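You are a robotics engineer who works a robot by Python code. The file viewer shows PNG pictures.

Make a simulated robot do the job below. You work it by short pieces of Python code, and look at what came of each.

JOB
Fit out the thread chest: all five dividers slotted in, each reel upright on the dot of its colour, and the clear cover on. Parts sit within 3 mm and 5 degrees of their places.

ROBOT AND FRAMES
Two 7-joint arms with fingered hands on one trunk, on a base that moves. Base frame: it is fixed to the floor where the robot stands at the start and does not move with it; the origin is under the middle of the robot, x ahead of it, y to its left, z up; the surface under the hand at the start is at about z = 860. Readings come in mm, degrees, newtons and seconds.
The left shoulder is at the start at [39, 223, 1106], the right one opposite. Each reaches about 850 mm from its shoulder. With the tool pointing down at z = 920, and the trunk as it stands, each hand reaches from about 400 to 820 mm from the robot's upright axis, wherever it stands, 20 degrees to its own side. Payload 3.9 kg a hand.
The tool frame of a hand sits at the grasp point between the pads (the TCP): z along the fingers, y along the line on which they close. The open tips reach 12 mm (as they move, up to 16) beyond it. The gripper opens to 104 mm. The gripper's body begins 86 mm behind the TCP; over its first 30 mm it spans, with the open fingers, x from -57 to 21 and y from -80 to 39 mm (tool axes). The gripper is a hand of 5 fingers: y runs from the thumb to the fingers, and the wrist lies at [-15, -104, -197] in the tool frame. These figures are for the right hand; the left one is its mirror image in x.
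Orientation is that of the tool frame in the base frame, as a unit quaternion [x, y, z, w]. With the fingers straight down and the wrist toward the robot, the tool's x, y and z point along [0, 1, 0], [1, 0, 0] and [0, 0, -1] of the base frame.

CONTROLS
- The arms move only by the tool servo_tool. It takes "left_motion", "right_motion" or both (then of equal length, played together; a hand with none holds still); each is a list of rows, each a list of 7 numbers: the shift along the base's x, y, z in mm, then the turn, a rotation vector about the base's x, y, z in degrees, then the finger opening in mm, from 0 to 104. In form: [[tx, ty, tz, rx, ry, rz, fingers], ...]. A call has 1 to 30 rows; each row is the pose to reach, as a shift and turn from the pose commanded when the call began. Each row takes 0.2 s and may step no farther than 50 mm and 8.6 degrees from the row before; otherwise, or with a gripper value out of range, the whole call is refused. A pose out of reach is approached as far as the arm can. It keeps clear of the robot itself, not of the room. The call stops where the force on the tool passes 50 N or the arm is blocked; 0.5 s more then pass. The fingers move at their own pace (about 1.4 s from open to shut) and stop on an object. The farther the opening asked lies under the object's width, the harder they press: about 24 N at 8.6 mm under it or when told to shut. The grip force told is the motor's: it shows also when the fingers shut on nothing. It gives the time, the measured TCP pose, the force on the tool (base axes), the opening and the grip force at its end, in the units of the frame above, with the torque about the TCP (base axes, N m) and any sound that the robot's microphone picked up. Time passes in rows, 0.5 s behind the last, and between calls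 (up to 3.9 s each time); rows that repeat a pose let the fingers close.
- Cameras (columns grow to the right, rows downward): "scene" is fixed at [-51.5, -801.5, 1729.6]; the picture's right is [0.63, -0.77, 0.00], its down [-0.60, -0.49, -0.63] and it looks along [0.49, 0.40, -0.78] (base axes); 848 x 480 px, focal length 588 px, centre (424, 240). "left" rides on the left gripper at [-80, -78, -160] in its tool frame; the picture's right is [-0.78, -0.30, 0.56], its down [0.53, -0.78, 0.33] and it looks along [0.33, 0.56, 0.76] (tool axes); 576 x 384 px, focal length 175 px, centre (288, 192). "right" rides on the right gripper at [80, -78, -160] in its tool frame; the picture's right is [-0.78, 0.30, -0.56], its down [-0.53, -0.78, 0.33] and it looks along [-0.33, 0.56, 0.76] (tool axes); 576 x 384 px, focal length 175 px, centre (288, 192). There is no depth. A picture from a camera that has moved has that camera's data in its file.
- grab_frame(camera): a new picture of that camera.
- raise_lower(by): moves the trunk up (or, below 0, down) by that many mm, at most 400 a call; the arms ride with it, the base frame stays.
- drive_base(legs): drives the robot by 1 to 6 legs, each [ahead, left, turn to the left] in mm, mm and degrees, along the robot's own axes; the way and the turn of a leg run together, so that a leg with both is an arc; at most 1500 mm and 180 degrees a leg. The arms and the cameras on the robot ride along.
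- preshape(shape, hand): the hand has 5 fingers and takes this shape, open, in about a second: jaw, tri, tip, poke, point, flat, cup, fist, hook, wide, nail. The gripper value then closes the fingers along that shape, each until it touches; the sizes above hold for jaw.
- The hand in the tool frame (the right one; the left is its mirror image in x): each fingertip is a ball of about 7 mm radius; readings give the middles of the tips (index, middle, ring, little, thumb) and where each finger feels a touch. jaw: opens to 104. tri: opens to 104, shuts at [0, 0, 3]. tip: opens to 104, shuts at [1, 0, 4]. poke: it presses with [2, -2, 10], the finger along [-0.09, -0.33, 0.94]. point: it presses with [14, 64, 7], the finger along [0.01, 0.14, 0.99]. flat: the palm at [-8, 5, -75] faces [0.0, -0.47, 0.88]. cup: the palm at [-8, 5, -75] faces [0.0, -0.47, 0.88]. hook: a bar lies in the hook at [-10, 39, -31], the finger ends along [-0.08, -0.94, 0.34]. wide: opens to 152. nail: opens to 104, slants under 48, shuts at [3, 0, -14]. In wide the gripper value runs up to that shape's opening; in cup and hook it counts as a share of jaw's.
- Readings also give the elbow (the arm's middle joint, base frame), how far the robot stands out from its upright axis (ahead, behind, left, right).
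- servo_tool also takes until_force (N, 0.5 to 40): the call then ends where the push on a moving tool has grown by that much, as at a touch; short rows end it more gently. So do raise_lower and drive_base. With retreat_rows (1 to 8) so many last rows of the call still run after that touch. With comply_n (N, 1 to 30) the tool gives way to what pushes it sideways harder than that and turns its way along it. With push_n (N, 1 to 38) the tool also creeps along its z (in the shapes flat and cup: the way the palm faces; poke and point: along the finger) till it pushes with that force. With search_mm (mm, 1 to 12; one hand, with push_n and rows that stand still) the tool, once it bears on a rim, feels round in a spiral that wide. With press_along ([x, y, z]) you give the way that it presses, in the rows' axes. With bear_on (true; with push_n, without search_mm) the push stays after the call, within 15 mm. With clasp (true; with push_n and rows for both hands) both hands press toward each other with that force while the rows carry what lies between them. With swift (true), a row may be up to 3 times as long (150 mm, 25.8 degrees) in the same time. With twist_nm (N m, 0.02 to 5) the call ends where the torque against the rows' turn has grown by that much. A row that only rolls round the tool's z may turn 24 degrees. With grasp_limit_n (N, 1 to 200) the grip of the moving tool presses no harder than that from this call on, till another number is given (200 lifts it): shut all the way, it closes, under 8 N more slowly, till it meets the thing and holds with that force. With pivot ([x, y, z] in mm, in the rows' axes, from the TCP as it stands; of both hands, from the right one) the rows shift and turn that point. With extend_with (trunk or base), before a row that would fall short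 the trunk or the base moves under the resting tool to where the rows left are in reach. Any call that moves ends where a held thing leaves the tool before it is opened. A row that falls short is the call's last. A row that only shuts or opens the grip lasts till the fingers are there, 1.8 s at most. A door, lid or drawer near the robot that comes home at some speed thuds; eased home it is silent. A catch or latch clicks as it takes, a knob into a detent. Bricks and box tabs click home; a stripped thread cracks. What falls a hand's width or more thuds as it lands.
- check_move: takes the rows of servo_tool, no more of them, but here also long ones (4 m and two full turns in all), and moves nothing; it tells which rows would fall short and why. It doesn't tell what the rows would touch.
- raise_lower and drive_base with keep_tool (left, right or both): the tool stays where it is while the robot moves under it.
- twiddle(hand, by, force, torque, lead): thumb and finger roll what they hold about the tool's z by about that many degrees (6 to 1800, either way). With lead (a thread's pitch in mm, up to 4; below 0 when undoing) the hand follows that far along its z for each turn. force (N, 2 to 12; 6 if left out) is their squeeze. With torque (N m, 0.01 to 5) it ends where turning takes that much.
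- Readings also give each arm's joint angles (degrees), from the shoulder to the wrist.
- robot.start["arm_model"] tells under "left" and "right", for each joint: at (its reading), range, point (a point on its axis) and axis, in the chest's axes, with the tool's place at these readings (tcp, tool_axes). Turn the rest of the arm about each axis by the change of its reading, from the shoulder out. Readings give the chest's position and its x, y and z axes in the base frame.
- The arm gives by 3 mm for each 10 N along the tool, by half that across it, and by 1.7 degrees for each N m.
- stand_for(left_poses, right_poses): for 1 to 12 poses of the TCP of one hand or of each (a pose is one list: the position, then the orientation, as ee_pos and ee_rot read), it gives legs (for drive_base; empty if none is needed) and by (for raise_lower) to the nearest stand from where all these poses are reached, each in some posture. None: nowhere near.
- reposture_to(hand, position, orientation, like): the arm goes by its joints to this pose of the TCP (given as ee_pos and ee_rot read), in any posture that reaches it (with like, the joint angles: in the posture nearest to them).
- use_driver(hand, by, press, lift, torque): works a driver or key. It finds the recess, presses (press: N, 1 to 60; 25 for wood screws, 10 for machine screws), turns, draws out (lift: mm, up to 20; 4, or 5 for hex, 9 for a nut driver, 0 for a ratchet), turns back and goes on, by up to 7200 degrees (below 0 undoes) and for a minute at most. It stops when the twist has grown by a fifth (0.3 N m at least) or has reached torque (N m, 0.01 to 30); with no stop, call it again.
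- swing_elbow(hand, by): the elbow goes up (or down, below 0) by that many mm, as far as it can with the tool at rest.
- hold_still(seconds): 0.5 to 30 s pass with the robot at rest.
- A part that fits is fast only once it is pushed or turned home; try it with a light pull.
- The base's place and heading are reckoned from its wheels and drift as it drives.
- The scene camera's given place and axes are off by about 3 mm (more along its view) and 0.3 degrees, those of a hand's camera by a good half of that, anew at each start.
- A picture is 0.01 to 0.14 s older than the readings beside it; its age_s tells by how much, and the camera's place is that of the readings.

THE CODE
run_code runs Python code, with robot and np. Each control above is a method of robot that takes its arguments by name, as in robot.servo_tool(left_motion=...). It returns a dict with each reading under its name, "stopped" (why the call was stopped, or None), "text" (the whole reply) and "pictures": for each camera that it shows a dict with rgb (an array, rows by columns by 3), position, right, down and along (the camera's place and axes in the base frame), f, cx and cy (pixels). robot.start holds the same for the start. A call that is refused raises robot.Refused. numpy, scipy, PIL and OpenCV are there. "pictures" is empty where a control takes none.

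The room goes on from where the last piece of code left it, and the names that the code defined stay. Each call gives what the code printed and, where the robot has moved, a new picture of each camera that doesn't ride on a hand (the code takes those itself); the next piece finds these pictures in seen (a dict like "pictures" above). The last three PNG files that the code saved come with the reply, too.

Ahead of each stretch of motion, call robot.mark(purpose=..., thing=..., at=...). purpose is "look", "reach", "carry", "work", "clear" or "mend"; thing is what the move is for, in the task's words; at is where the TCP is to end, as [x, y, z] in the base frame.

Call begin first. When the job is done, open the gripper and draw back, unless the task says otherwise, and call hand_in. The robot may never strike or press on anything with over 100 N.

Request:
begin()

```text
The code runs in /workdir/runs/start0.
clock: 0.0
left_ee_pos: [502.9, -29.8, 1113.3]
left_ee_rot: [0.707, 0.707, 0.0, -0.002]
left_wrist_force: [0.3, 0.5, -0.1]
left_ft_torque: [0.0, -0.02, 0.01]
left_gripper_width: 103.5
left_grip_force: 0.1
left_shape: jaw
left_fingertips: [[-6.6, 58.1, 2.6], [11.1, 59.0, 3.1], [27.9, 59.4, -0.5], [42.8, 57.5, -18.6], [-0.4, -59.0, 2.5]]
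left_joint angles: [113.7, 11.3, -74.7, 89.4, 70.9, -100.6, 73.9]
left_elbow: [347.1, 269.2, 1211.0]
right_ee_pos: [298.9, -371.5, 1137.7]
right_ee_rot: [0.707, 0.707, 0.0, 0.0]
right_wrist_force: [0.0, 1.0, 0.9]
right_ft_torque: [-0.02, 0.05, -0.03]
right_gripper_width: 103.7
right_grip_force: 0.2
right_shape: jaw
right_fingertips: [[6.2, 57.9, 3.0], [-11.0, 59.3, 4.1], [-27.7, 58.8, 0.3], [-43.4, 56.6, -18.5], [0.3, -59.5, 2.1]]
right_joint angles: [70.6, 83.0, -4.6, 126.0, 98.9, -112.5, 39.7]
right_elbow: [85.4, -547.5, 1106.4]
trunk travel left (down, up): [-225.0, 166.0]
robot x, y, heading: [3.6, 0.7, -0.1]
stands out: [579.0, 405.0, 332.0, 622.0]
chest position: [-0.9, -3.5, 1109.5]
chest axes: [[0.9949, 0.0002, -0.1009], [0.0, 1.0, 0.002], [0.1009, -0.0019, 0.9949]]
at 0 s; pictures: scene
```

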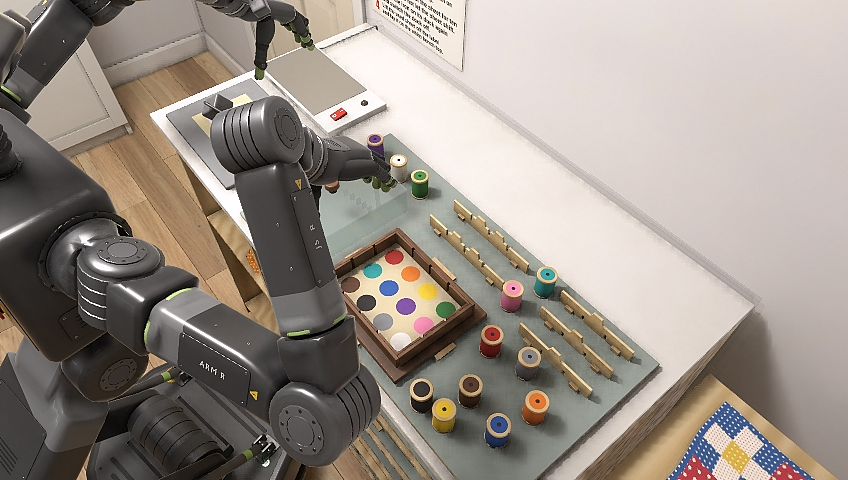

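```python
from PIL import Image
import cv2, json
print(robot.start.keys())
print(robot.start['text'] if 'text' in robot.start else '')
print(robot.start['arm_model'])
P={}
for c in ['scene','left','right']:
    r=robot.grab_frame(camera=c)
    p=r['pictures'][c]; P[c]=p
    print(c,{k:v for k,v in p.items() if k!='rgb'})
def save(p,name,s=2,box=None):
    im=Image.fromarray(np.asarray(p['rgb'] if isinstance(p,dict) else p).astype(np.uint8))
    if box: im=im.crop(box)
    im=im.resize((int(im.width*s),int(im.height*s)),Image.LANCZOS); im.save(name)
save(P['scene'],'s.png',3,(290,110,690,480))
save(P['left'],'l.png',2)
save(P['right'],'r.png',2)
```

```text
dict_keys(['stopped', 'text', 'clock', 'left_ee_pos', 'left_ee_rot', 'left_wrist_force', 'left_ft_torque', 'left_gripper_width', 'left_grip_force', 'left_shape', 'left_fingertips', 'left_joint angles', 'left_elbow', 'right_ee_pos', 'right_ee_rot', 'right_wrist_force', 'right_ft_torque', 'right_gripper_width', 'right_grip_force', 'right_shape', 'right_fingertips', 'right_joint angles', 'right_elbow', 'trunk travel left (down, up)', 'robot x, y, heading', 'stands out', 'chest position', 'chest axes', 'pictures', 'arm_model'])
clock: 0.0
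left_ee_pos: [502.9, -29.8, 1113.3]
left_ee_rot: [0.707, 0.707, 0.0, -0.002]
left_wrist_force: [0.3, 0.5, -0.1]
left_ft_torque: [0.0, -0.02, 0.01]
left_gripper_width: 103.5
left_grip_force: 0.1
left_shape: jaw
left_fingertips: [[-6.6, 58.1, 2.6], [11.1, 59.0, 3.1], [27.9, 59.4, -0.5], [42.8, 57.5, -18.6], [-0.4, -59.0, 2.5]]
left_joint angles: [113.7, 11.3, -74.7, 89.4, 70.9, -100.6, 73.9]
left_elbow: [347.1, 269.2, 1211.0]
right_ee_pos: [298.9, -371.5, 1137.7]
right_ee_rot: [0.707, 0.707, 0.0, 0.0]
right_wrist_force: [0.0, 1.0, 0.9]
right_ft_torque: [-0.02, 0.05, -0.03]
right_gripper_width: 103.7
right_grip_force: 0.2
right_shape: jaw
right_fingertips: [[6.2, 57.9, 3.0], [-11.0, 59.3, 4.1], [-27.7, 58.8, 0.3], [-43.4, 56.6, -18.5], [0.3, -59.5, 2.1]]
right_joint angles: [70.6, 83.0, -4.6, 126.0, 98.9, -112.5, 39.7]
right_elbow: [85.4, -547.5, 1106.4]
trunk travel left (down, up): [-225.0, 166.0]
robot x, y, heading: [3.6, 0.7, -0.1]
stands out: [579.0, 405.0, 332.0, 622.0]
chest position: [-0.9, -3.5, 1109.5]
chest axes: [[0.9949, 0.0002, -0.1009], [0.0, 1.0, 0.002], [0.1009, -0.0019, 0.9949]]
{'left': {'at': [113.67, 11.28, -74.67, 89.43, 70.89, -100.63, 73.88], 'range': [[-66.0, 170.0], [-23.0, 147.0], [-147.0, 147.0], [2.0, 144.0], [-164.0, 164.0], [-115.0, 115.0], [-172.0, 172.0]], 'point': [[39.1, 155.7, 0.3], [39.1, 225.2, 0.1], [127.4, 244.5, 38.8], [334.6, 270.6, 135.6], [359.8, 183.4, 174.7], [375.3, -10.5, 241.3], [412.6, -10.6, 200.9]], 'axis': [[-0.0002, -1.0, 0.0019], [-0.4022, 0.0019, 0.9156], [-0.8979, -0.1962, -0.394], [0.4352, -0.261, -0.8617], [-0.0752, 0.9432, -0.3237], [-0.7053, -0.2798, -0.6514], [-0.679, 0.0021, 0.7342]], 'slides': [False, False, False, False, False, False, False], 'tcp': [499.0, -26.1, 55.6], 'tool_axes': [[-0.0002, 1.0, -0.0031],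 [0.9949, 0.0005, 0.1004], [0.1004, -0.003, -0.9949]]}, 'right': {'at': [70.57, 82.98, -4.62, 126.02, 98.94, -112.54, 39.72], 'range': [[-66.0, 170.0], [-23.0, 147.0], [-147.0, 147.0], [2.0, 144.0], [-164.0, 164.0], [-115.0, 115.0], [-172.0, 172.0]], 'point': [[39.0, -151.4, 0.8], [39.0, -220.9, 1.0], [50.3, -318.4, -2.8], [84.9, -545.8, 6.6], [116.7, -504.4, 90.4], [170.4, -382.4, 247.1], [207.8, -382.6, 206.7]], 'axis': [[-0.0002, -1.0, 0.0019], [-0.332, -0.0018, -0.9433], [0.1151, -0.9926, -0.0387], [-0.9065, -0.1209, 0.4046], [0.2609, 0.5931, 0.7617], [0.4688, -0.7676, 0.4371], [0.6794, -0.0028, -0.7337]], 'slides': [False, False, False, False, False, False, False], 'tcp': [294.2, -368.1, 61.3], 'tool_axes': [[0.0001, 1.0, -0.0037], [0.9949, 0.0002, 0.101], [0.101, -0.0037, -0.9949]]}}
scene {'position': array([ -51.5, -801.5, 1729.6]), 'right': array([ 0.6336, -0.7736,  0.    ]), 'down': array([-0.6024, -0.4934, -0.6274]), 'along': array([ 0.4854,  0.3976, -0.7787]), 'f': 587.9, 'cx': 424.0, 'cy': 240.0, 'age_s': 0.117}
left {'position': array([ 426.5, -110.5, 1271.7]), 'right': array([-0.2964, -0.7755, -0.5575]), 'down': array([-0.777 ,  0.5352, -0.3314]), 'along': array([ 0.5553,  0.335 , -0.7612]), 'f': 174.7, 'cx': 288.0, 'cy': 192.0, 'age_s': 0.044}
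right {'position': array([ 221.5, -293. , 1298. ]), 'right': array([ 0.2943, -0.777 ,  0.5565]), 'down': array([-0.7777, -0.5331, -0.3331]), 'along': array([ 0.5555, -0.3348, -0.7612]), 'f': 174.7, 'cx': 288.0, 'cy': 192.0, 'age_s': 0.052}
at 0 s; pictures: s.png, l.png, r.png
```

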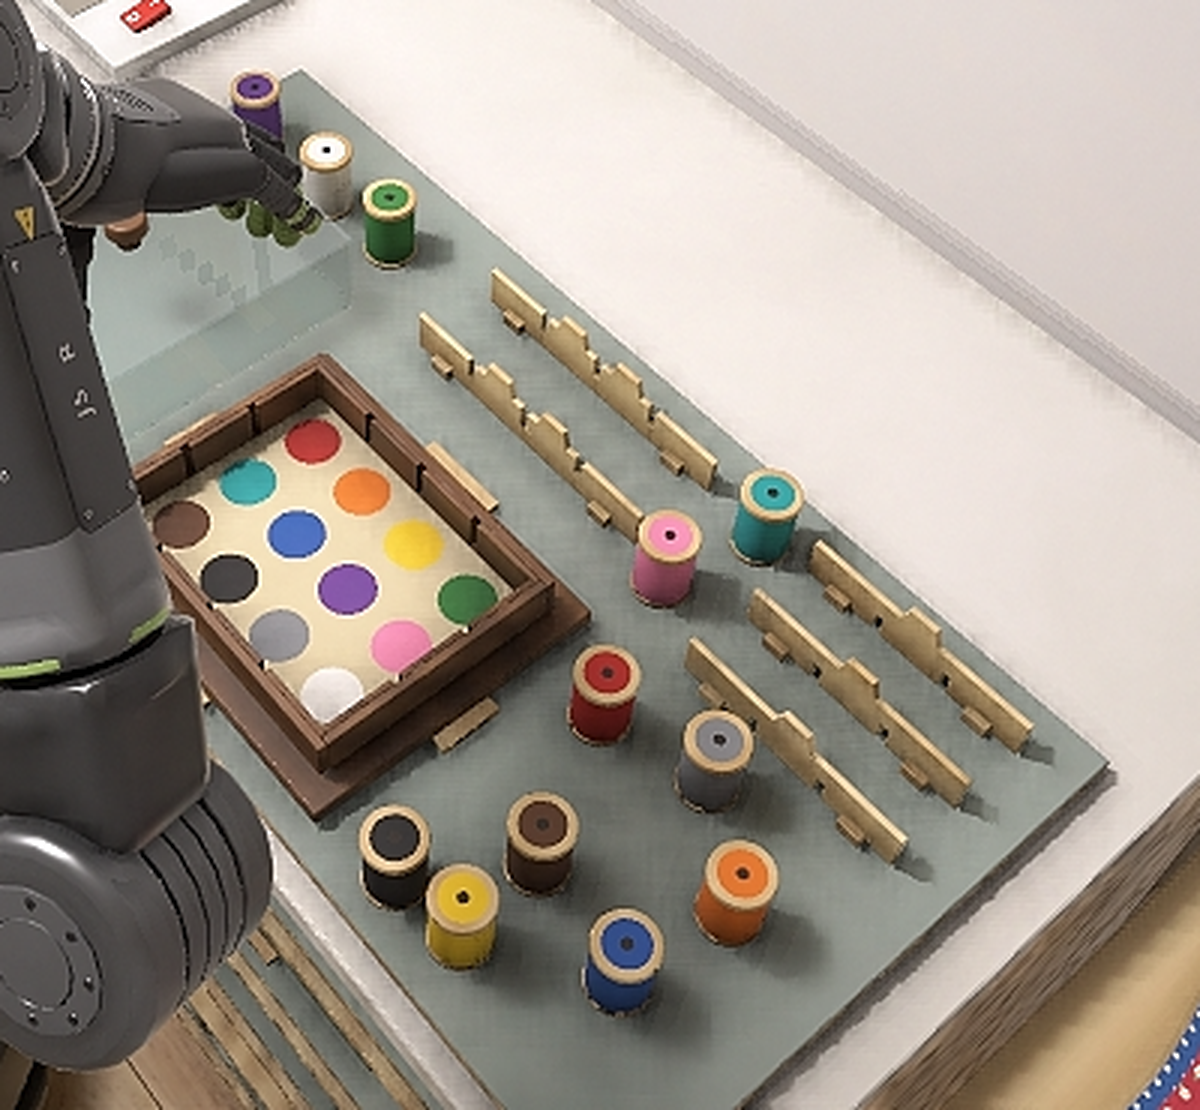

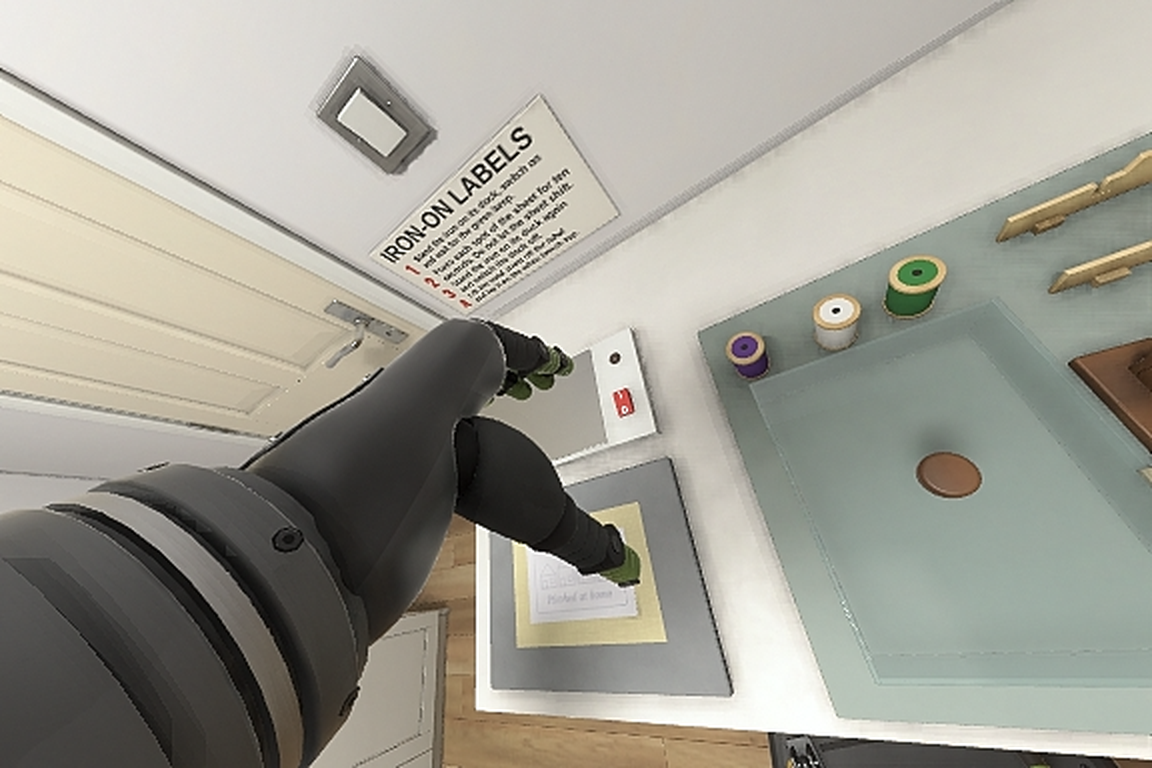

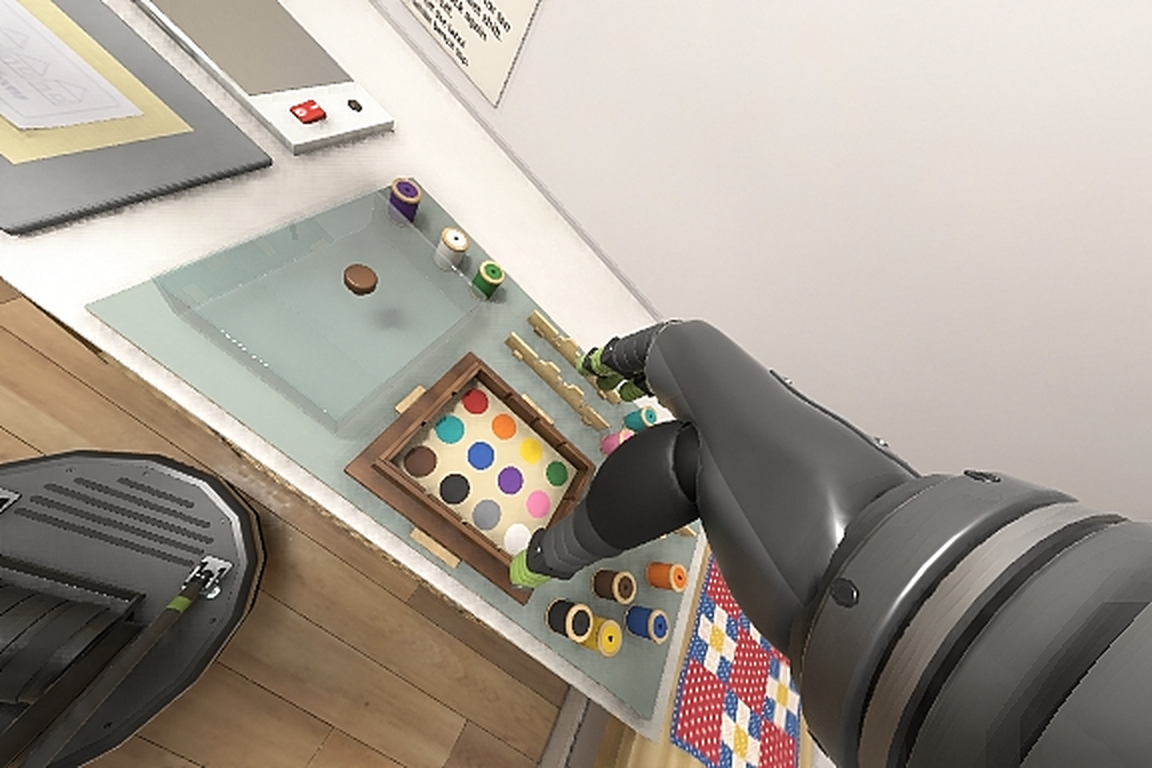

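```python
P0={k:dict(v) for k,v in P.items()}
save(P['scene'],'a.png',9,(420,190,545,300))
save(P['scene'],'b.png',9,(510,280,645,410))
save(P['scene'],'c.png',7,(330,220,495,390))
```

```text
at 0 s; pictures: a.png, b.png, c.png
```

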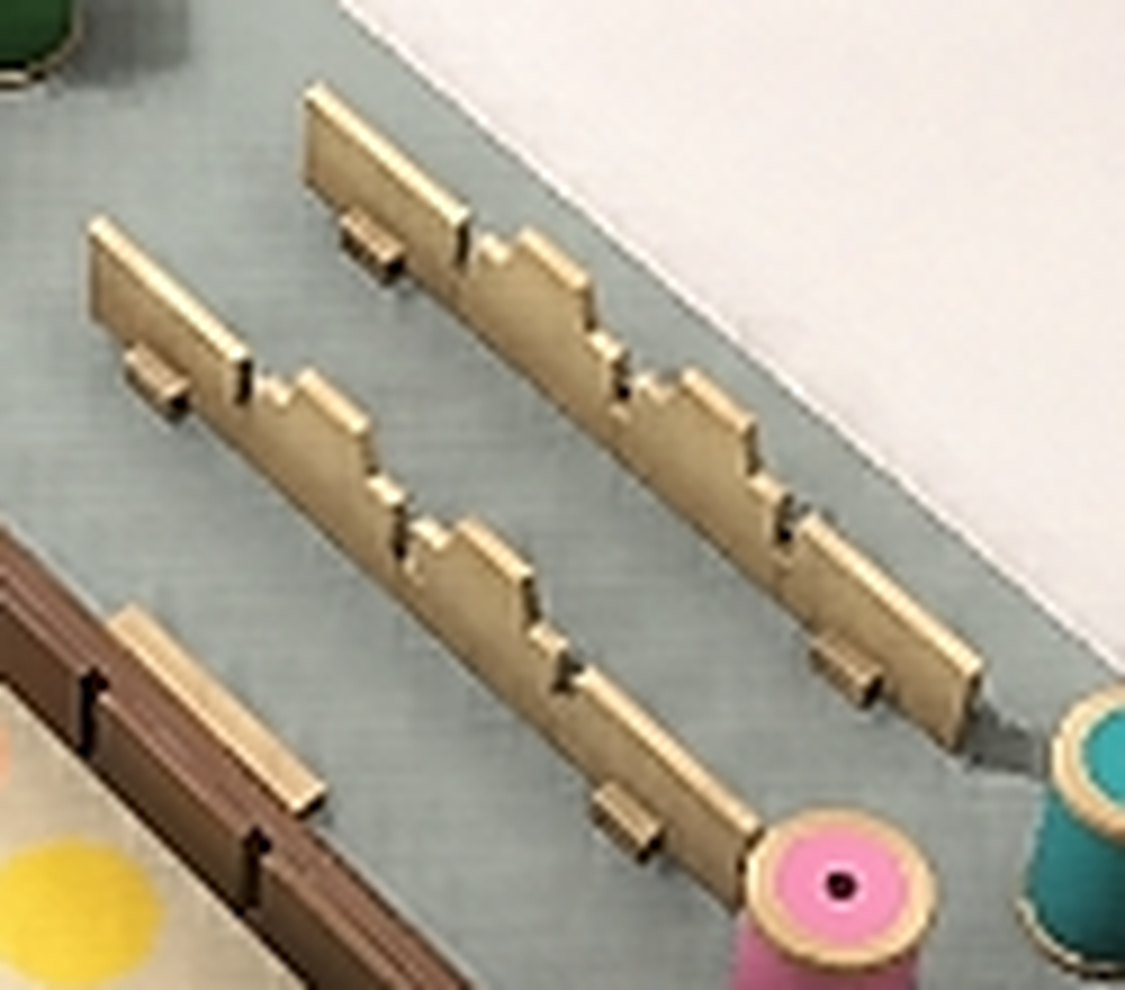

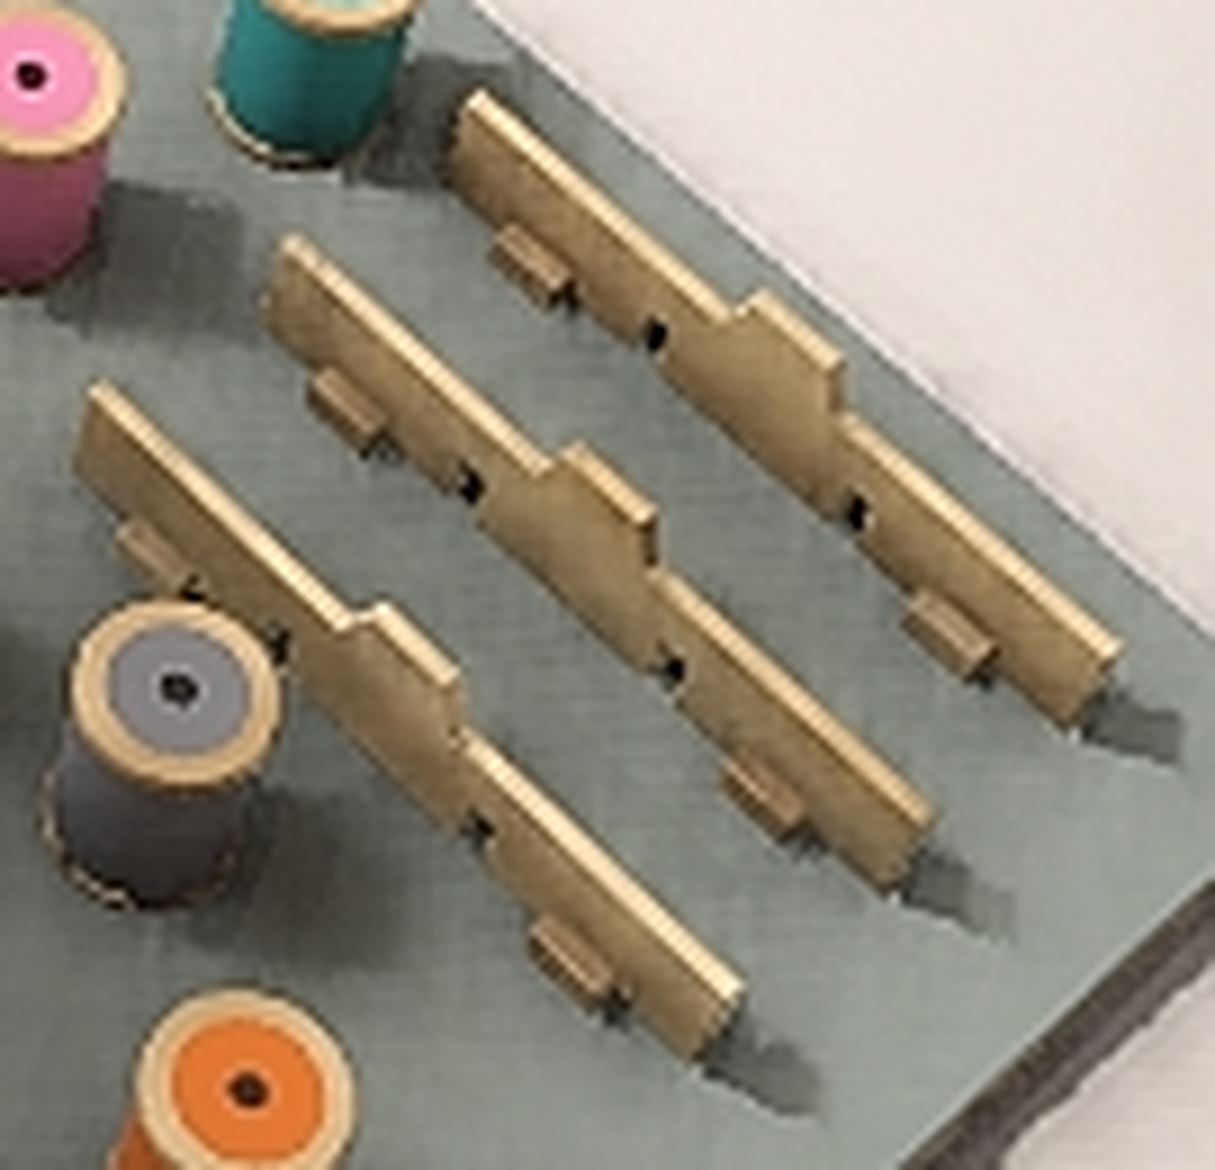

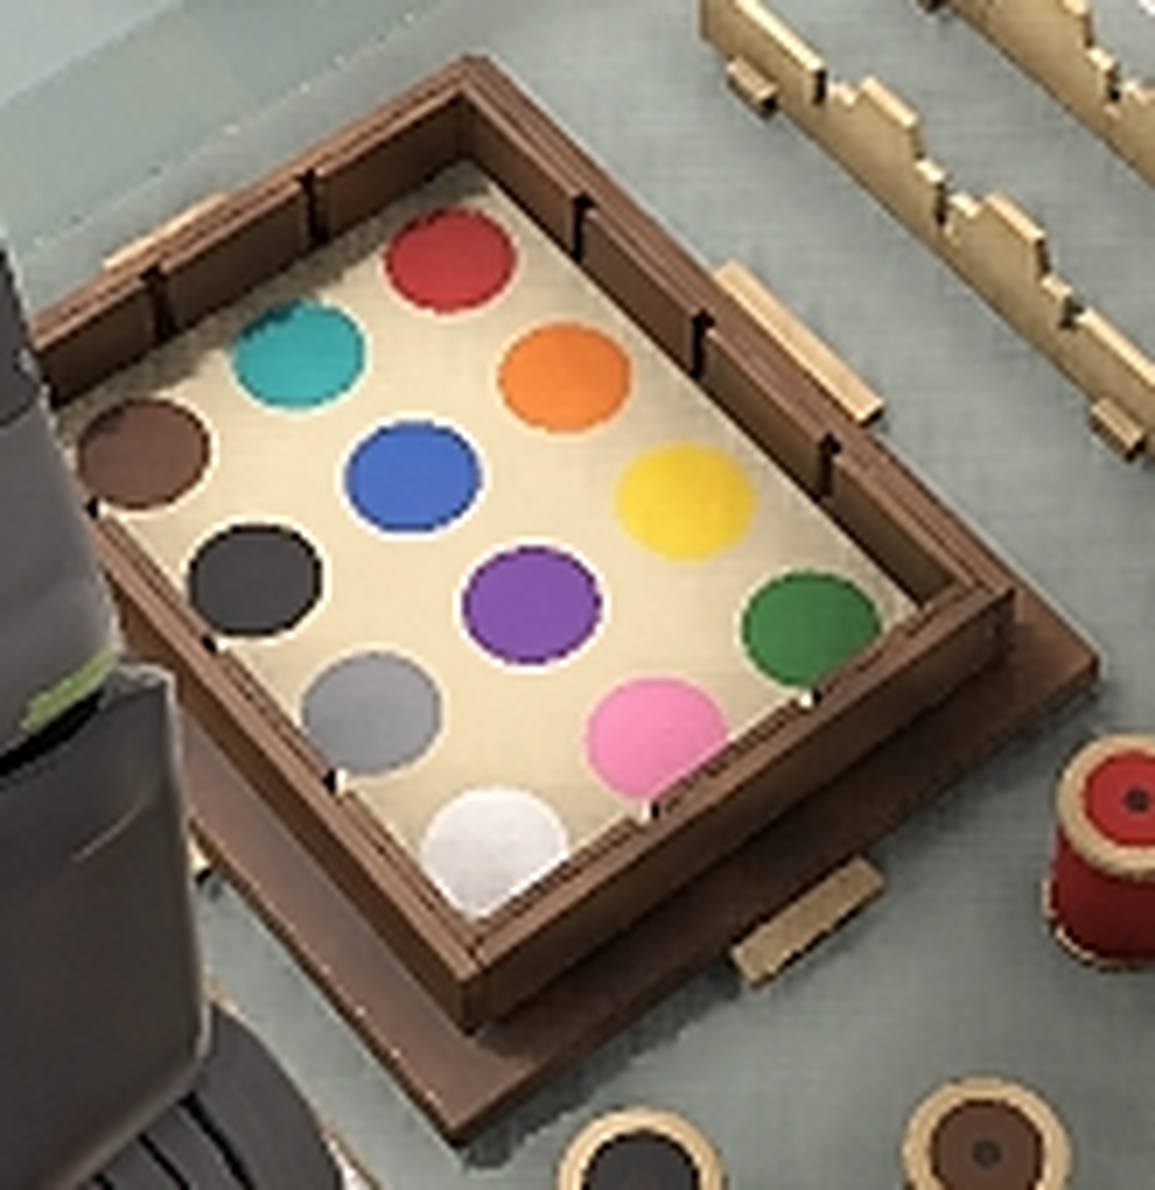

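```python
from scipy.spatial.transform import Rotation as Rot
from scipy.optimize import least_squares
from scipy import ndimage as ndi
np.set_printoptions(precision=1,suppress=True,linewidth=160)
def axes(p):
    M=np.array([p['right'],p['down'],p['along']],float)
    U,_,Vt=np.linalg.svd(M); return U@Vt
def ray(p,u,v):
    d=axes(p).T@np.array([(u-p['cx'])/p['f'],(v-p['cy'])/p['f'],1.]); return np.array(p['position'],float),d/np.linalg.norm(d)
def onz(p,u,v,z):
    o,d=ray(p,u,v); return o+d*(z-o[2])/d[2]
def proj(p,X):
    X=np.asarray(X,float); c=(X-np.array(p['position']))@axes(p).T
    return np.stack([p['cx']+p['f']*c[...,0]/c[...,2],p['cy']+p['f']*c[...,1]/c[...,2]],-1)
def tri(obs):
    A=np.zeros((3,3));b=np.zeros(3)
    for p,u,v in obs:
        o,d=ray(p,u,v);M=np.eye(3)-np.outer(d,d);A+=M;b+=M@o
    X=np.linalg.solve(A,b)
    return X,[np.round(proj(p,X)-[u,v],2).tolist() for p,u,v in obs]
def blob(p,u,v,tol=28,R=14):
    im=np.asarray(p['rgb']).astype(float)
    c=im[int(v)-1:int(v)+2,int(u)-1:int(u)+2].reshape(-1,3).mean(0)
    d=np.linalg.norm(im-c,axis=2)
    yy,xx=np.mgrid[:im.shape[0],:im.shape[1]]
    m=(d<tol)&(np.hypot(xx-u,yy-v)<R)
    l,n=ndi.label(m); m=ndi.binary_fill_holes(l==l[int(v),int(u)])
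    return xx[m].mean()+.5,yy[m].mean()+.5,m.sum()
def ortho(p,z,x0,x1,y0,y1,s=4):
    # picture up = +x, picture right = -y
    xs=x1-(np.arange(int((x1-x0)*s))+.5)/s; ys=y1-(np.arange(int((y1-y0)*s))+.5)/s
    X,Y=np.meshgrid(xs,ys,indexing='ij')
    uv=proj(p,np.stack([X,Y,np.full_like(X,z)],-1))-.5
    return cv2.remap(np.asarray(p['rgb']).astype(np.uint8),uv[...,0].astype(np.float32),uv[...,1].astype(np.float32),cv2.INTER_CUBIC)
sd={'red':(450,260),'orange':(565,377),'yellow':(685,500),'green':(810,630),'teal':(298,355),'blue':(413,477),'purple':(531,605),'pink':(656,738),'brown':(143,453),'black':(255,580),'grey':(372,713),'white':(495,850)}
rd={'red':(475,402),'orange':(503,426),'yellow':(530,450),'green':(556,473),'teal':(450,430),'blue':(481,455),'purple':(510,480),'pink':(538,504),'brown':(420,462),'black':(454,488),'grey':(486,514),'white':(517,540)}
for k in sd:
    a=blob(P['scene'],330+sd[k][0]/7,220+sd[k][1]/7,45); b=blob(P['right'],rd[k][0]/2,rd[k][1]/2,45,9)
    print(k,np.array(a),np.array(b),*tri([(P['scene'],a[0],a[1]),(P['right'],b[0],b[1])]))
save(P['right'],'r.png',7,(160,140,350,340))
save(P['left'],'l.png',4,(340,60,576,384))
```

```text
red [394.5 257.6 174. ] [237.8 201.4  98. ] [ 410.3 -354.7  884.6] [[0.06, -0.07], [-0.04, 0.05]]
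orange [410.4 274.  210. ] [251.7 213.6 102. ] [ 400.4 -400.6  885.2] [[0.08, -0.09], [-0.05, 0.07]]
yellow [427.9 291.8 235. ] [265.6 225.3  93. ] [ 391.1 -448.1  885.2] [[0.19, -0.21], [-0.11, 0.15]]
green [445.4 309.9 232. ] [278.5 237.   94. ] [ 380.4 -494.5  886.5] [[0.1, -0.11], [-0.06, 0.08]]
teal [373.1 271.4 178. ] [225.4 215.2 121. ] [ 363.9 -345.3  884.1] [[0.23, -0.21], [-0.17, 0.17]]
blue [389.  288.2 195. ] [240.5 228.  108. ] [ 354.1 -391.3  884.7] [[0.08, -0.07], [-0.06, 0.06]]
purple [405.9 306.4 224. ] [255.2 240.3 102. ] [ 344.3 -437.9  884.9] [[0.1, -0.1], [-0.06, 0.08]]
pink [423.2 325.1 260. ] [268.9 251.9 126. ] [ 334.5 -483.8  885.2] [[0.07, -0.07], [-0.04, 0.05]]
brown [350.8 285.2 196. ] [210.6 231.4 167. ] [ 316.9 -335.3  883.9] [[0.03, -0.02], [-0.02, 0.02]]
black [366.3 303.1 206. ] [227.2 244.5 143. ] [ 307.2 -381.1  883.7] [[0.16, -0.12], [-0.12, 0.12]]
grey [383.2 322.  270. ] [243.5 257.1 159. ] [ 297.9 -428.2  884. ] [[0.2, -0.15], [-0.13, 0.15]]
white [400.2 338.9 346. ] [258.5 269.2 151. ] [ 288.5 -472.5  888.9] [[-0.42, 0.32], [0.25, -0.3]]
at 0 s; pictures: r.png, l.png
```

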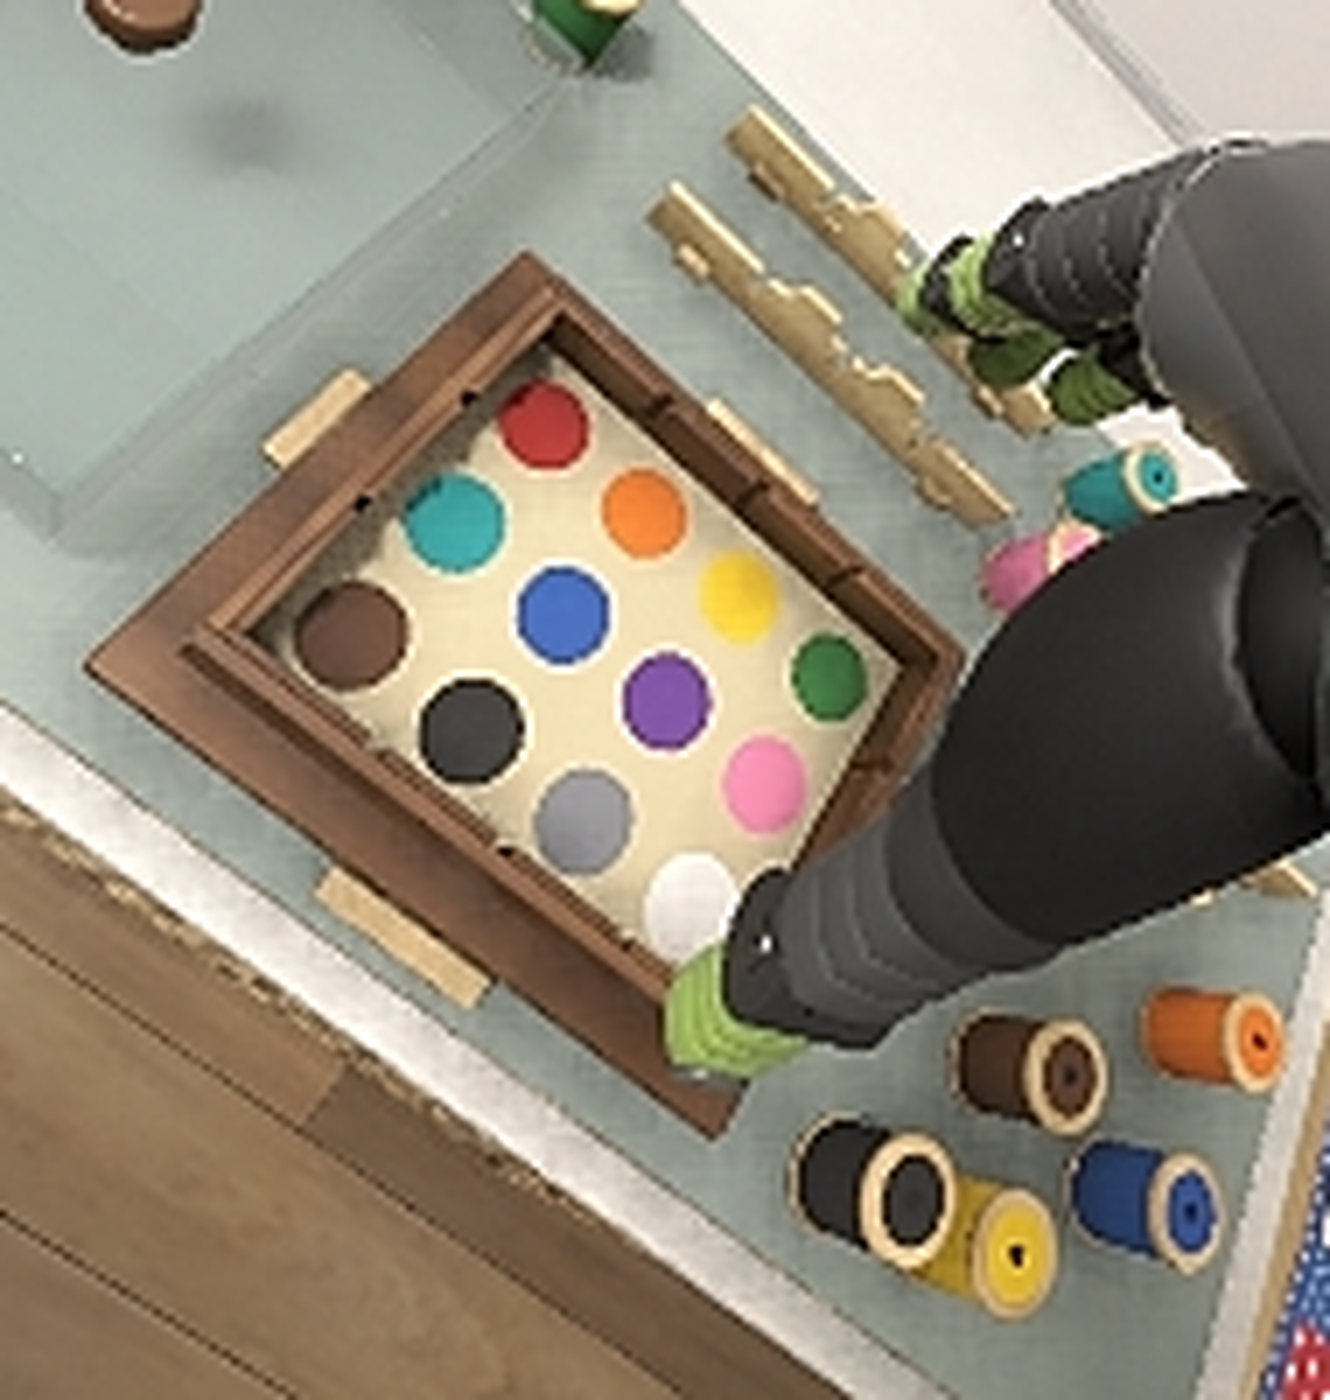

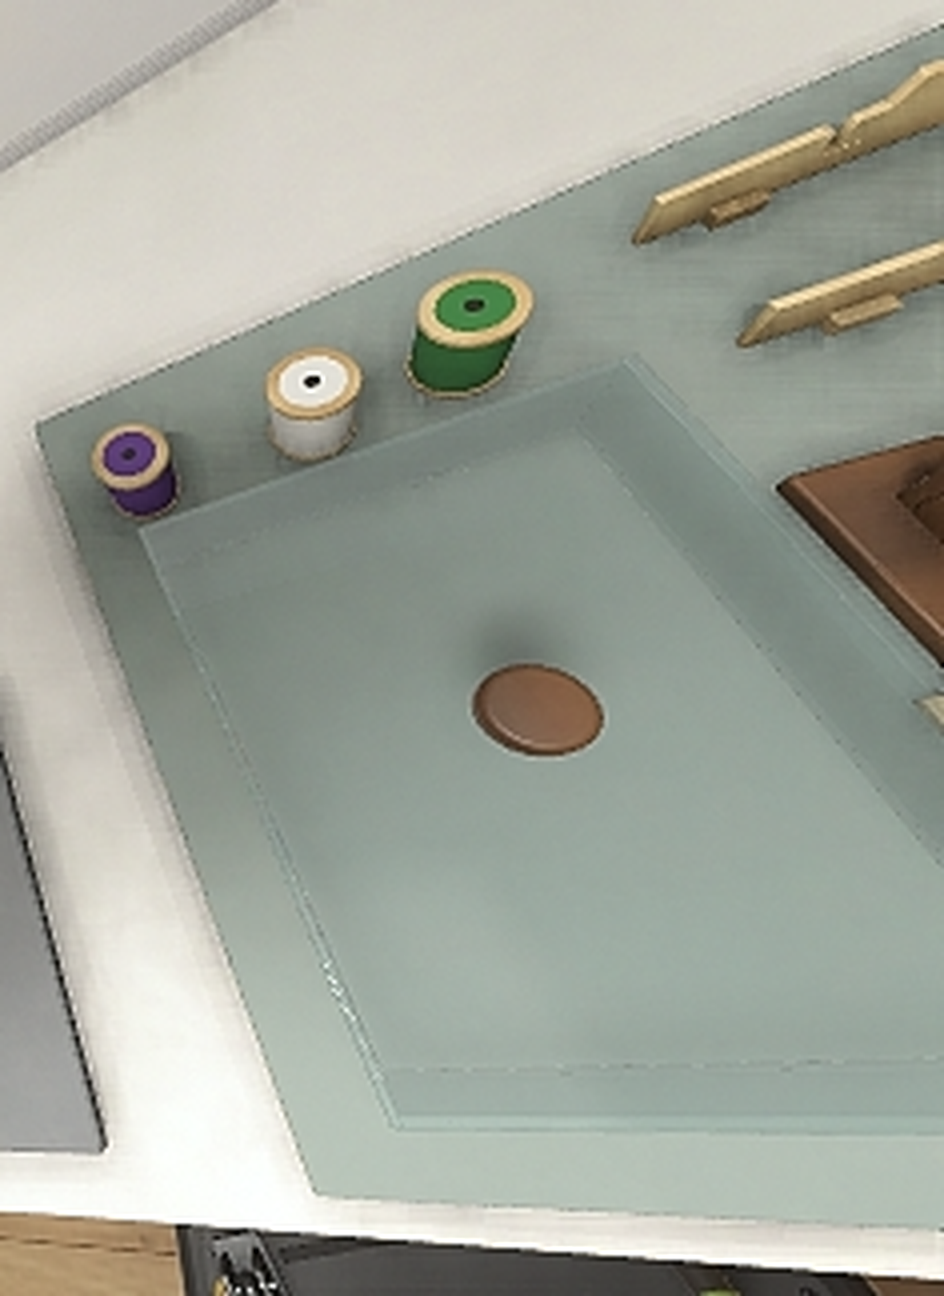

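```python
S,L,R=P0['scene'],P0['left'],P0['right']
def s3(x,y): return (S,290+x/3,110+y/3)
def r7(x,y): return (R,160+x/7,140+y/7)
def r2(x,y): return (R,x/2,y/2)
def l4(x,y): return (L,340+x/4,60+y/4)
def sa(x,y): return (S,420+x/9,190+y/9)
def sb(x,y): return (S,510+x/9,280+y/9)
def sc(x,y): return (S,330+x/7,220+y/7)
T={'purple':[s3(255,87),l4(128,454),r2(406,189)],
'white':[s3(326,150),l4(312,381),r2(455,240)],
'green':[s3(390,197),l4(474,305),r2(492,272)],
'teal':[s3(772,493),r7(1159,477)],
'yellow':[s3(462,897),r7(1016,1253)],
'brown':[s3(542,824),r7(1069,1076)],
'blue':[s3(626,944),r7(1190,1213)],
'orange':[s3(742,874),r7(1260,1042)],
'black':[s3(394,837),r7(912,1198)],
'matcorner':[s3(300,69),l4(36,428),r2(414,178)],
'matcorner2':[l4(316,1193),r2(86,306)],
'L1 topleft':[sa(97,220),l4(773,302),r7(677,184)],
'L2 topleft':[sa(315,88),l4(657,200),r7(753,108)],
'L1 botleft':[sa(92,316),l4(740,345),r7(645,216)],
'L2 botleft':[sa(305,185),l4(635,243),r7(725,140)],
'plinth corner far left':[l4(783,482),r7(527,251)],
'plinth near right':[sc(456,1130),r7(718,1133)],
'wall far left':[sc(472,55),r7(558,280)],
'wall far left inner':[sc(464,95),r7(558,312)],
'knob':[l4(538,708),r2(360,277)],
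'cover top far left':[l4(138,528),r2(380,186)],
'cover top far right':[l4(633,355),s3(349,237)],
'cover top near left':[l4(398,1130),r2(153,276)],
}
for k,v in T.items(): print(k,*tri(v))
Image.fromarray(ortho(S,884,230,620,-850,-250,2.3)).save('o.png')
```

```text
purple [ 597.4 -142.4  922.1] [[0.9, -1.11], [0.27, 1.52], [0.29, 0.27]]
white [ 580.8 -221.4  921.1] [[1.09, -0.49], [0.61, 1.83], [0.2, -0.52]]
green [ 573.4 -282.   921.5] [[0.94, -0.6], [0.55, 1.72], [0.18, -0.31]]
teal [ 523.8 -597.9  925.9] [[0.1, -0.19], [-0.06, 0.1]]
yellow [ 229.1 -608.6  923.2] [[-0.05, 0.04], [0.02, -0.04]]
brown [ 283.3 -615.9  923.3] [[-0.03, 0.03], [0.01, -0.02]]
blue [ 259.4 -682.2  923.4] [[-0.14, 0.13], [0.06, -0.1]]
orange [ 323.  -705.8  924.3] [[-0.01, 0.01], [0.0, -0.01]]
black [ 232.5 -564.   922.7] [[0.07, -0.05], [-0.04, 0.05]]
matcorner [ 670.6 -116.8  874.9] [[1.08, -0.98], [0.66, 0.3], [-0.87, -0.05]]
matcorner2 [315.3 -38.1 867.3] [[-0.33, 1.22], [1.77, 0.19]]
L1 topleft [ 524.7 -349.5  899.7] [[1.4, -0.72], [1.32, 1.64], [-0.26, -0.29]]
L2 topleft [ 582.7 -361.6  899.3] [[1.06, -0.48], [1.14, 1.16], [-0.2, -0.41]]
L1 botleft [ 523.4 -349.4  870.3] [[1.36, -0.91], [0.84, 1.85], [-0.07, -0.12]]
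L2 botleft [ 581.8 -362.2  871.1] [[1.51, -1.01], [1.29, 1.44], [-0.36, -0.22]]
plinth corner far left [ 474.5 -317.1  876.3] [[-0.04, 0.12], [0.07, -0.02]]
plinth near right [ 230.6 -512.9  882.6] [[0.13, -0.08], [-0.07, 0.09]]
wall far left [ 449.3 -329.   912.5] [[0.04, -0.06], [-0.03, 0.04]]
wall far left inner [ 439.5 -334.9  910.2] [[0.11, -0.15], [-0.08, 0.11]]
knob [ 433.8 -187.8  952.2] [[-0.37, 1.42], [1.08, -0.06]]
cover top far left [ 559.6 -127.4  936.6] [[0.2, -0.8], [-0.72, 0.01]]
cover top far right [ 521.7 -292.1  933.6] [[0.61, 1.86], [1.16, -0.93]]
cover top near left [343.1 -82.1 931.6] [[-0.26, 1.05], [1.26, 0.16]]
at 0 s; pictures: o.png
```

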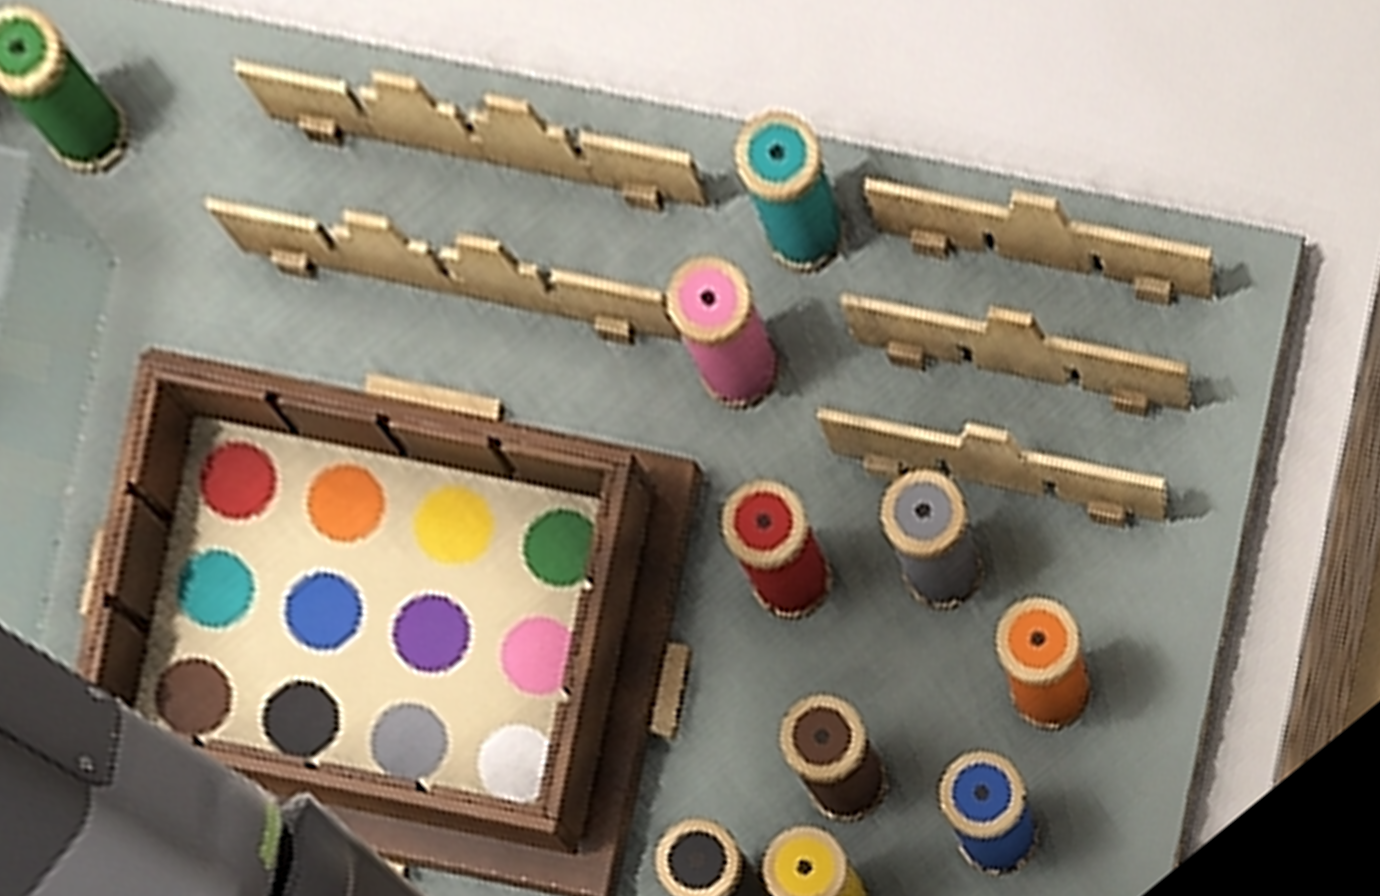

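```python
R0=np.array([[0,1,0],[1,0,0],[0,0,-1.]]).T
def Ry(yaw): return Rot.from_euler('z',yaw,degrees=True)*Rot.from_matrix(R0)
last=dict(robot.start)
def pose(r=None,h='right'):
    r=r or last
    return np.array(r[h+'_ee_pos'],float),Rot.from_quat(r[h+'_ee_rot'])
def row(p,Rt,g,h='right'):
    p0,Rc=pose(h=h)
    return [*(np.array(p,float)-p0),*np.degrees((Rt*Rc.inv()).as_rotvec()),g]
tests={'L1':([505,-422,905],-11.7),'L2':([565,-432,905],-11.7),'S3':([492,-705,905],-11.7),'S1':([395,-685,905],-11.7),
'chestL':([326,-410,915],-11.7),'chestS a':([359,-367,915],-101.7),'chestS c':([339,-461,915],-101.7),'chestS a+':([359,-367,915],78.3),'chestS c+':([339,-461,915],78.3),
'purple':([597,-142,915],-11.7),'purple57':([597,-142,915],-56.7),'black':([232,-564,915],-56.7),'orange':([323,-706,915],-56.7),'browndot':([317,-335,930],-56.7),'whitedot':([288,-474,930],-56.7),'knob':([434,-188,945],33),'knob0':([434,-188,945],0),'cover':([349,-414,955],-57),'cover90':([349,-414,955],-90)}
for k,(p,y) in tests.items():
    r=robot.check_move(right_motion=[row(np.array(p)+[0,0,80],Ry(y),40),row(p,Ry(y),40)])
    print(k,r['text'])
print(r.keys())
```

```text
L1 every row is in reach
right fingertips at the last pose, as now bent (base frame): [[563.0, -427.0, 904.0], [561.0, -444.0, 903.0], [557.0, -461.0, 907.0], [552.0, -475.0, 926.0], [447.0, -410.0, 905.0]]
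L2 every row is in reach
right fingertips at the last pose, as now bent (base frame): [[623.0, -437.0, 904.0], [621.0, -454.0, 903.0], [617.0, -471.0, 907.0], [612.0, -485.0, 926.0], [507.0, -420.0, 905.0]]
S3 every row is in reach
right fingertips at the last pose, as now bent (base frame): [[550.0, -710.0, 904.0], [548.0, -727.0, 903.0], [544.0, -744.0, 907.0], [539.0, -758.0, 926.0], [434.0, -693.0, 905.0]]
S1 every row is in reach
right fingertips at the last pose, as now bent (base frame): [[453.0, -690.0, 904.0], [451.0, -707.0, 903.0], [447.0, -724.0, 907.0], [442.0, -738.0, 926.0], [337.0, -673.0, 905.0]]
chestL every row is in reach
right fingertips at the last pose, as now bent (base frame): [[384.0, -415.0, 914.0], [382.0, -432.0, 913.0], [378.0, -449.0, 917.0], [373.0, -463.0, 936.0], [268.0, -398.0, 915.0]]
chestS a every row is in reach
right fingertips at the last pose, as now bent (base frame): [[353.0, -425.0, 914.0], [336.0, -422.0, 913.0], [320.0, -419.0, 917.0], [306.0, -414.0, 936.0], [371.0, -309.0, 915.0]]
chestS c right hand would fall short: row 1 (row 1: joint 1, 6 at its end (1 is at the shoulder); short by 94.0 mm and 56.0 degrees; another posture of the arm reaches the last pose; with extend_with the robot looks for a place from which the rows are in reach)
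right fingertips at the last pose, as now bent (base frame): [[333.0, -519.0, 914.0], [316.0, -516.0, 913.0], [300.0, -513.0, 917.0], [286.0, -508.0, 936.0], [351.0, -403.0, 915.0]]
chestS a+ every row is in reach
right fingertips at the last pose, as now bent (base frame): [[365.0, -309.0, 914.0], [382.0, -311.0, 913.0], [399.0, -314.0, 917.0], [413.0, -319.0, 936.0], [347.0, -424.0, 915.0]]
chestS c+ every row is in reach
right fingertips at the last pose, as now bent (base frame): [[345.0, -403.0, 914.0], [362.0, -405.0, 913.0], [379.0, -408.0, 917.0], [393.0, -413.0, 936.0], [327.0, -518.0, 915.0]]
purple every row is in reach
right fingertips at the last pose, as now bent (base frame): [[655.0, -147.0, 914.0], [653.0, -164.0, 913.0], [649.0, -181.0, 917.0], [644.0, -195.0, 936.0], [539.0, -130.0, 915.0]]
purple57 right hand would fall short: row 1, 2 (row 1: the arm would meet the other arm; short by 37.0 mm and 5.0 degrees; the last pose is in reach with the trunk moved by 50.0 mm; with extend_with the robot looks for a place from which the rows are in reach)
right fingertips at the last pose, as now bent (base frame): [[634.0, -187.0, 914.0], [620.0, -197.0, 913.0], [606.0, -206.0, 917.0], [593.0, -213.0, 936.0], [565.0, -92.0, 915.0]]
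black every row is in reach
right fingertips at the last pose, as now bent (base frame): [[269.0, -609.0, 914.0], [255.0, -619.0, 913.0], [241.0, -628.0, 917.0], [228.0, -635.0, 936.0], [200.0, -514.0, 915.0]]
orange every row is in reach
right fingertips at the last pose, as now bent (base frame): [[360.0, -751.0, 914.0], [346.0, -761.0, 913.0], [332.0, -770.0, 917.0], [319.0, -777.0, 936.0], [291.0, -656.0, 915.0]]
browndot right hand would fall short: row 2 (row 2: joint 4, 6 at its end (1 is at the shoulder); short by 76.0 mm and 0.0 degrees; the last pose is in reach with the trunk moved by 100.0 mm; with extend_with the robot looks for a place from which the rows are in reach)
right fingertips at the last pose, as now bent (base frame): [[354.0, -380.0, 929.0], [340.0, -390.0, 928.0], [326.0, -399.0, 932.0], [313.0, -406.0, 951.0], [285.0, -285.0, 930.0]]
whitedot every row is in reach
right fingertips at the last pose, as now bent (base frame): [[325.0, -519.0, 929.0], [311.0, -529.0, 928.0], [297.0, -538.0, 932.0], [284.0, -545.0, 951.0], [256.0, -424.0, 930.0]]
knob every row is in reach
right fingertips at the last pose, as now bent (base frame): [[480.0, -151.0, 944.0], [490.0, -165.0, 943.0], [499.0, -179.0, 947.0], [505.0, -193.0, 966.0], [385.0, -220.0, 945.0]]
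knob0 every row is in reach
right fingertips at the last pose, as now bent (base frame): [[492.0, -182.0, 944.0], [493.0, -199.0, 943.0], [493.0, -216.0, 947.0], [491.0, -231.0, 966.0], [375.0, -188.0, 945.0]]
cover every row is in reach
right fingertips at the last pose, as now bent (base frame): [[386.0, -459.0, 954.0], [372.0, -469.0, 953.0], [358.0, -478.0, 957.0], [344.0, -485.0, 976.0], [317.0, -364.0, 955.0]]
cover90 every row is in reach
right fingertips at the last pose, as now bent (base frame): [[355.0, -472.0, 954.0], [338.0, -473.0, 953.0], [321.0, -473.0, 957.0], [306.0, -471.0, 976.0], [349.0, -355.0, 955.0]]
dict_keys(['stopped', 'text', 'every row is in reach', 'right fingertips at the last pose, as now bent (base frame)', 'pictures'])
at 0 s; pictures: scene
```

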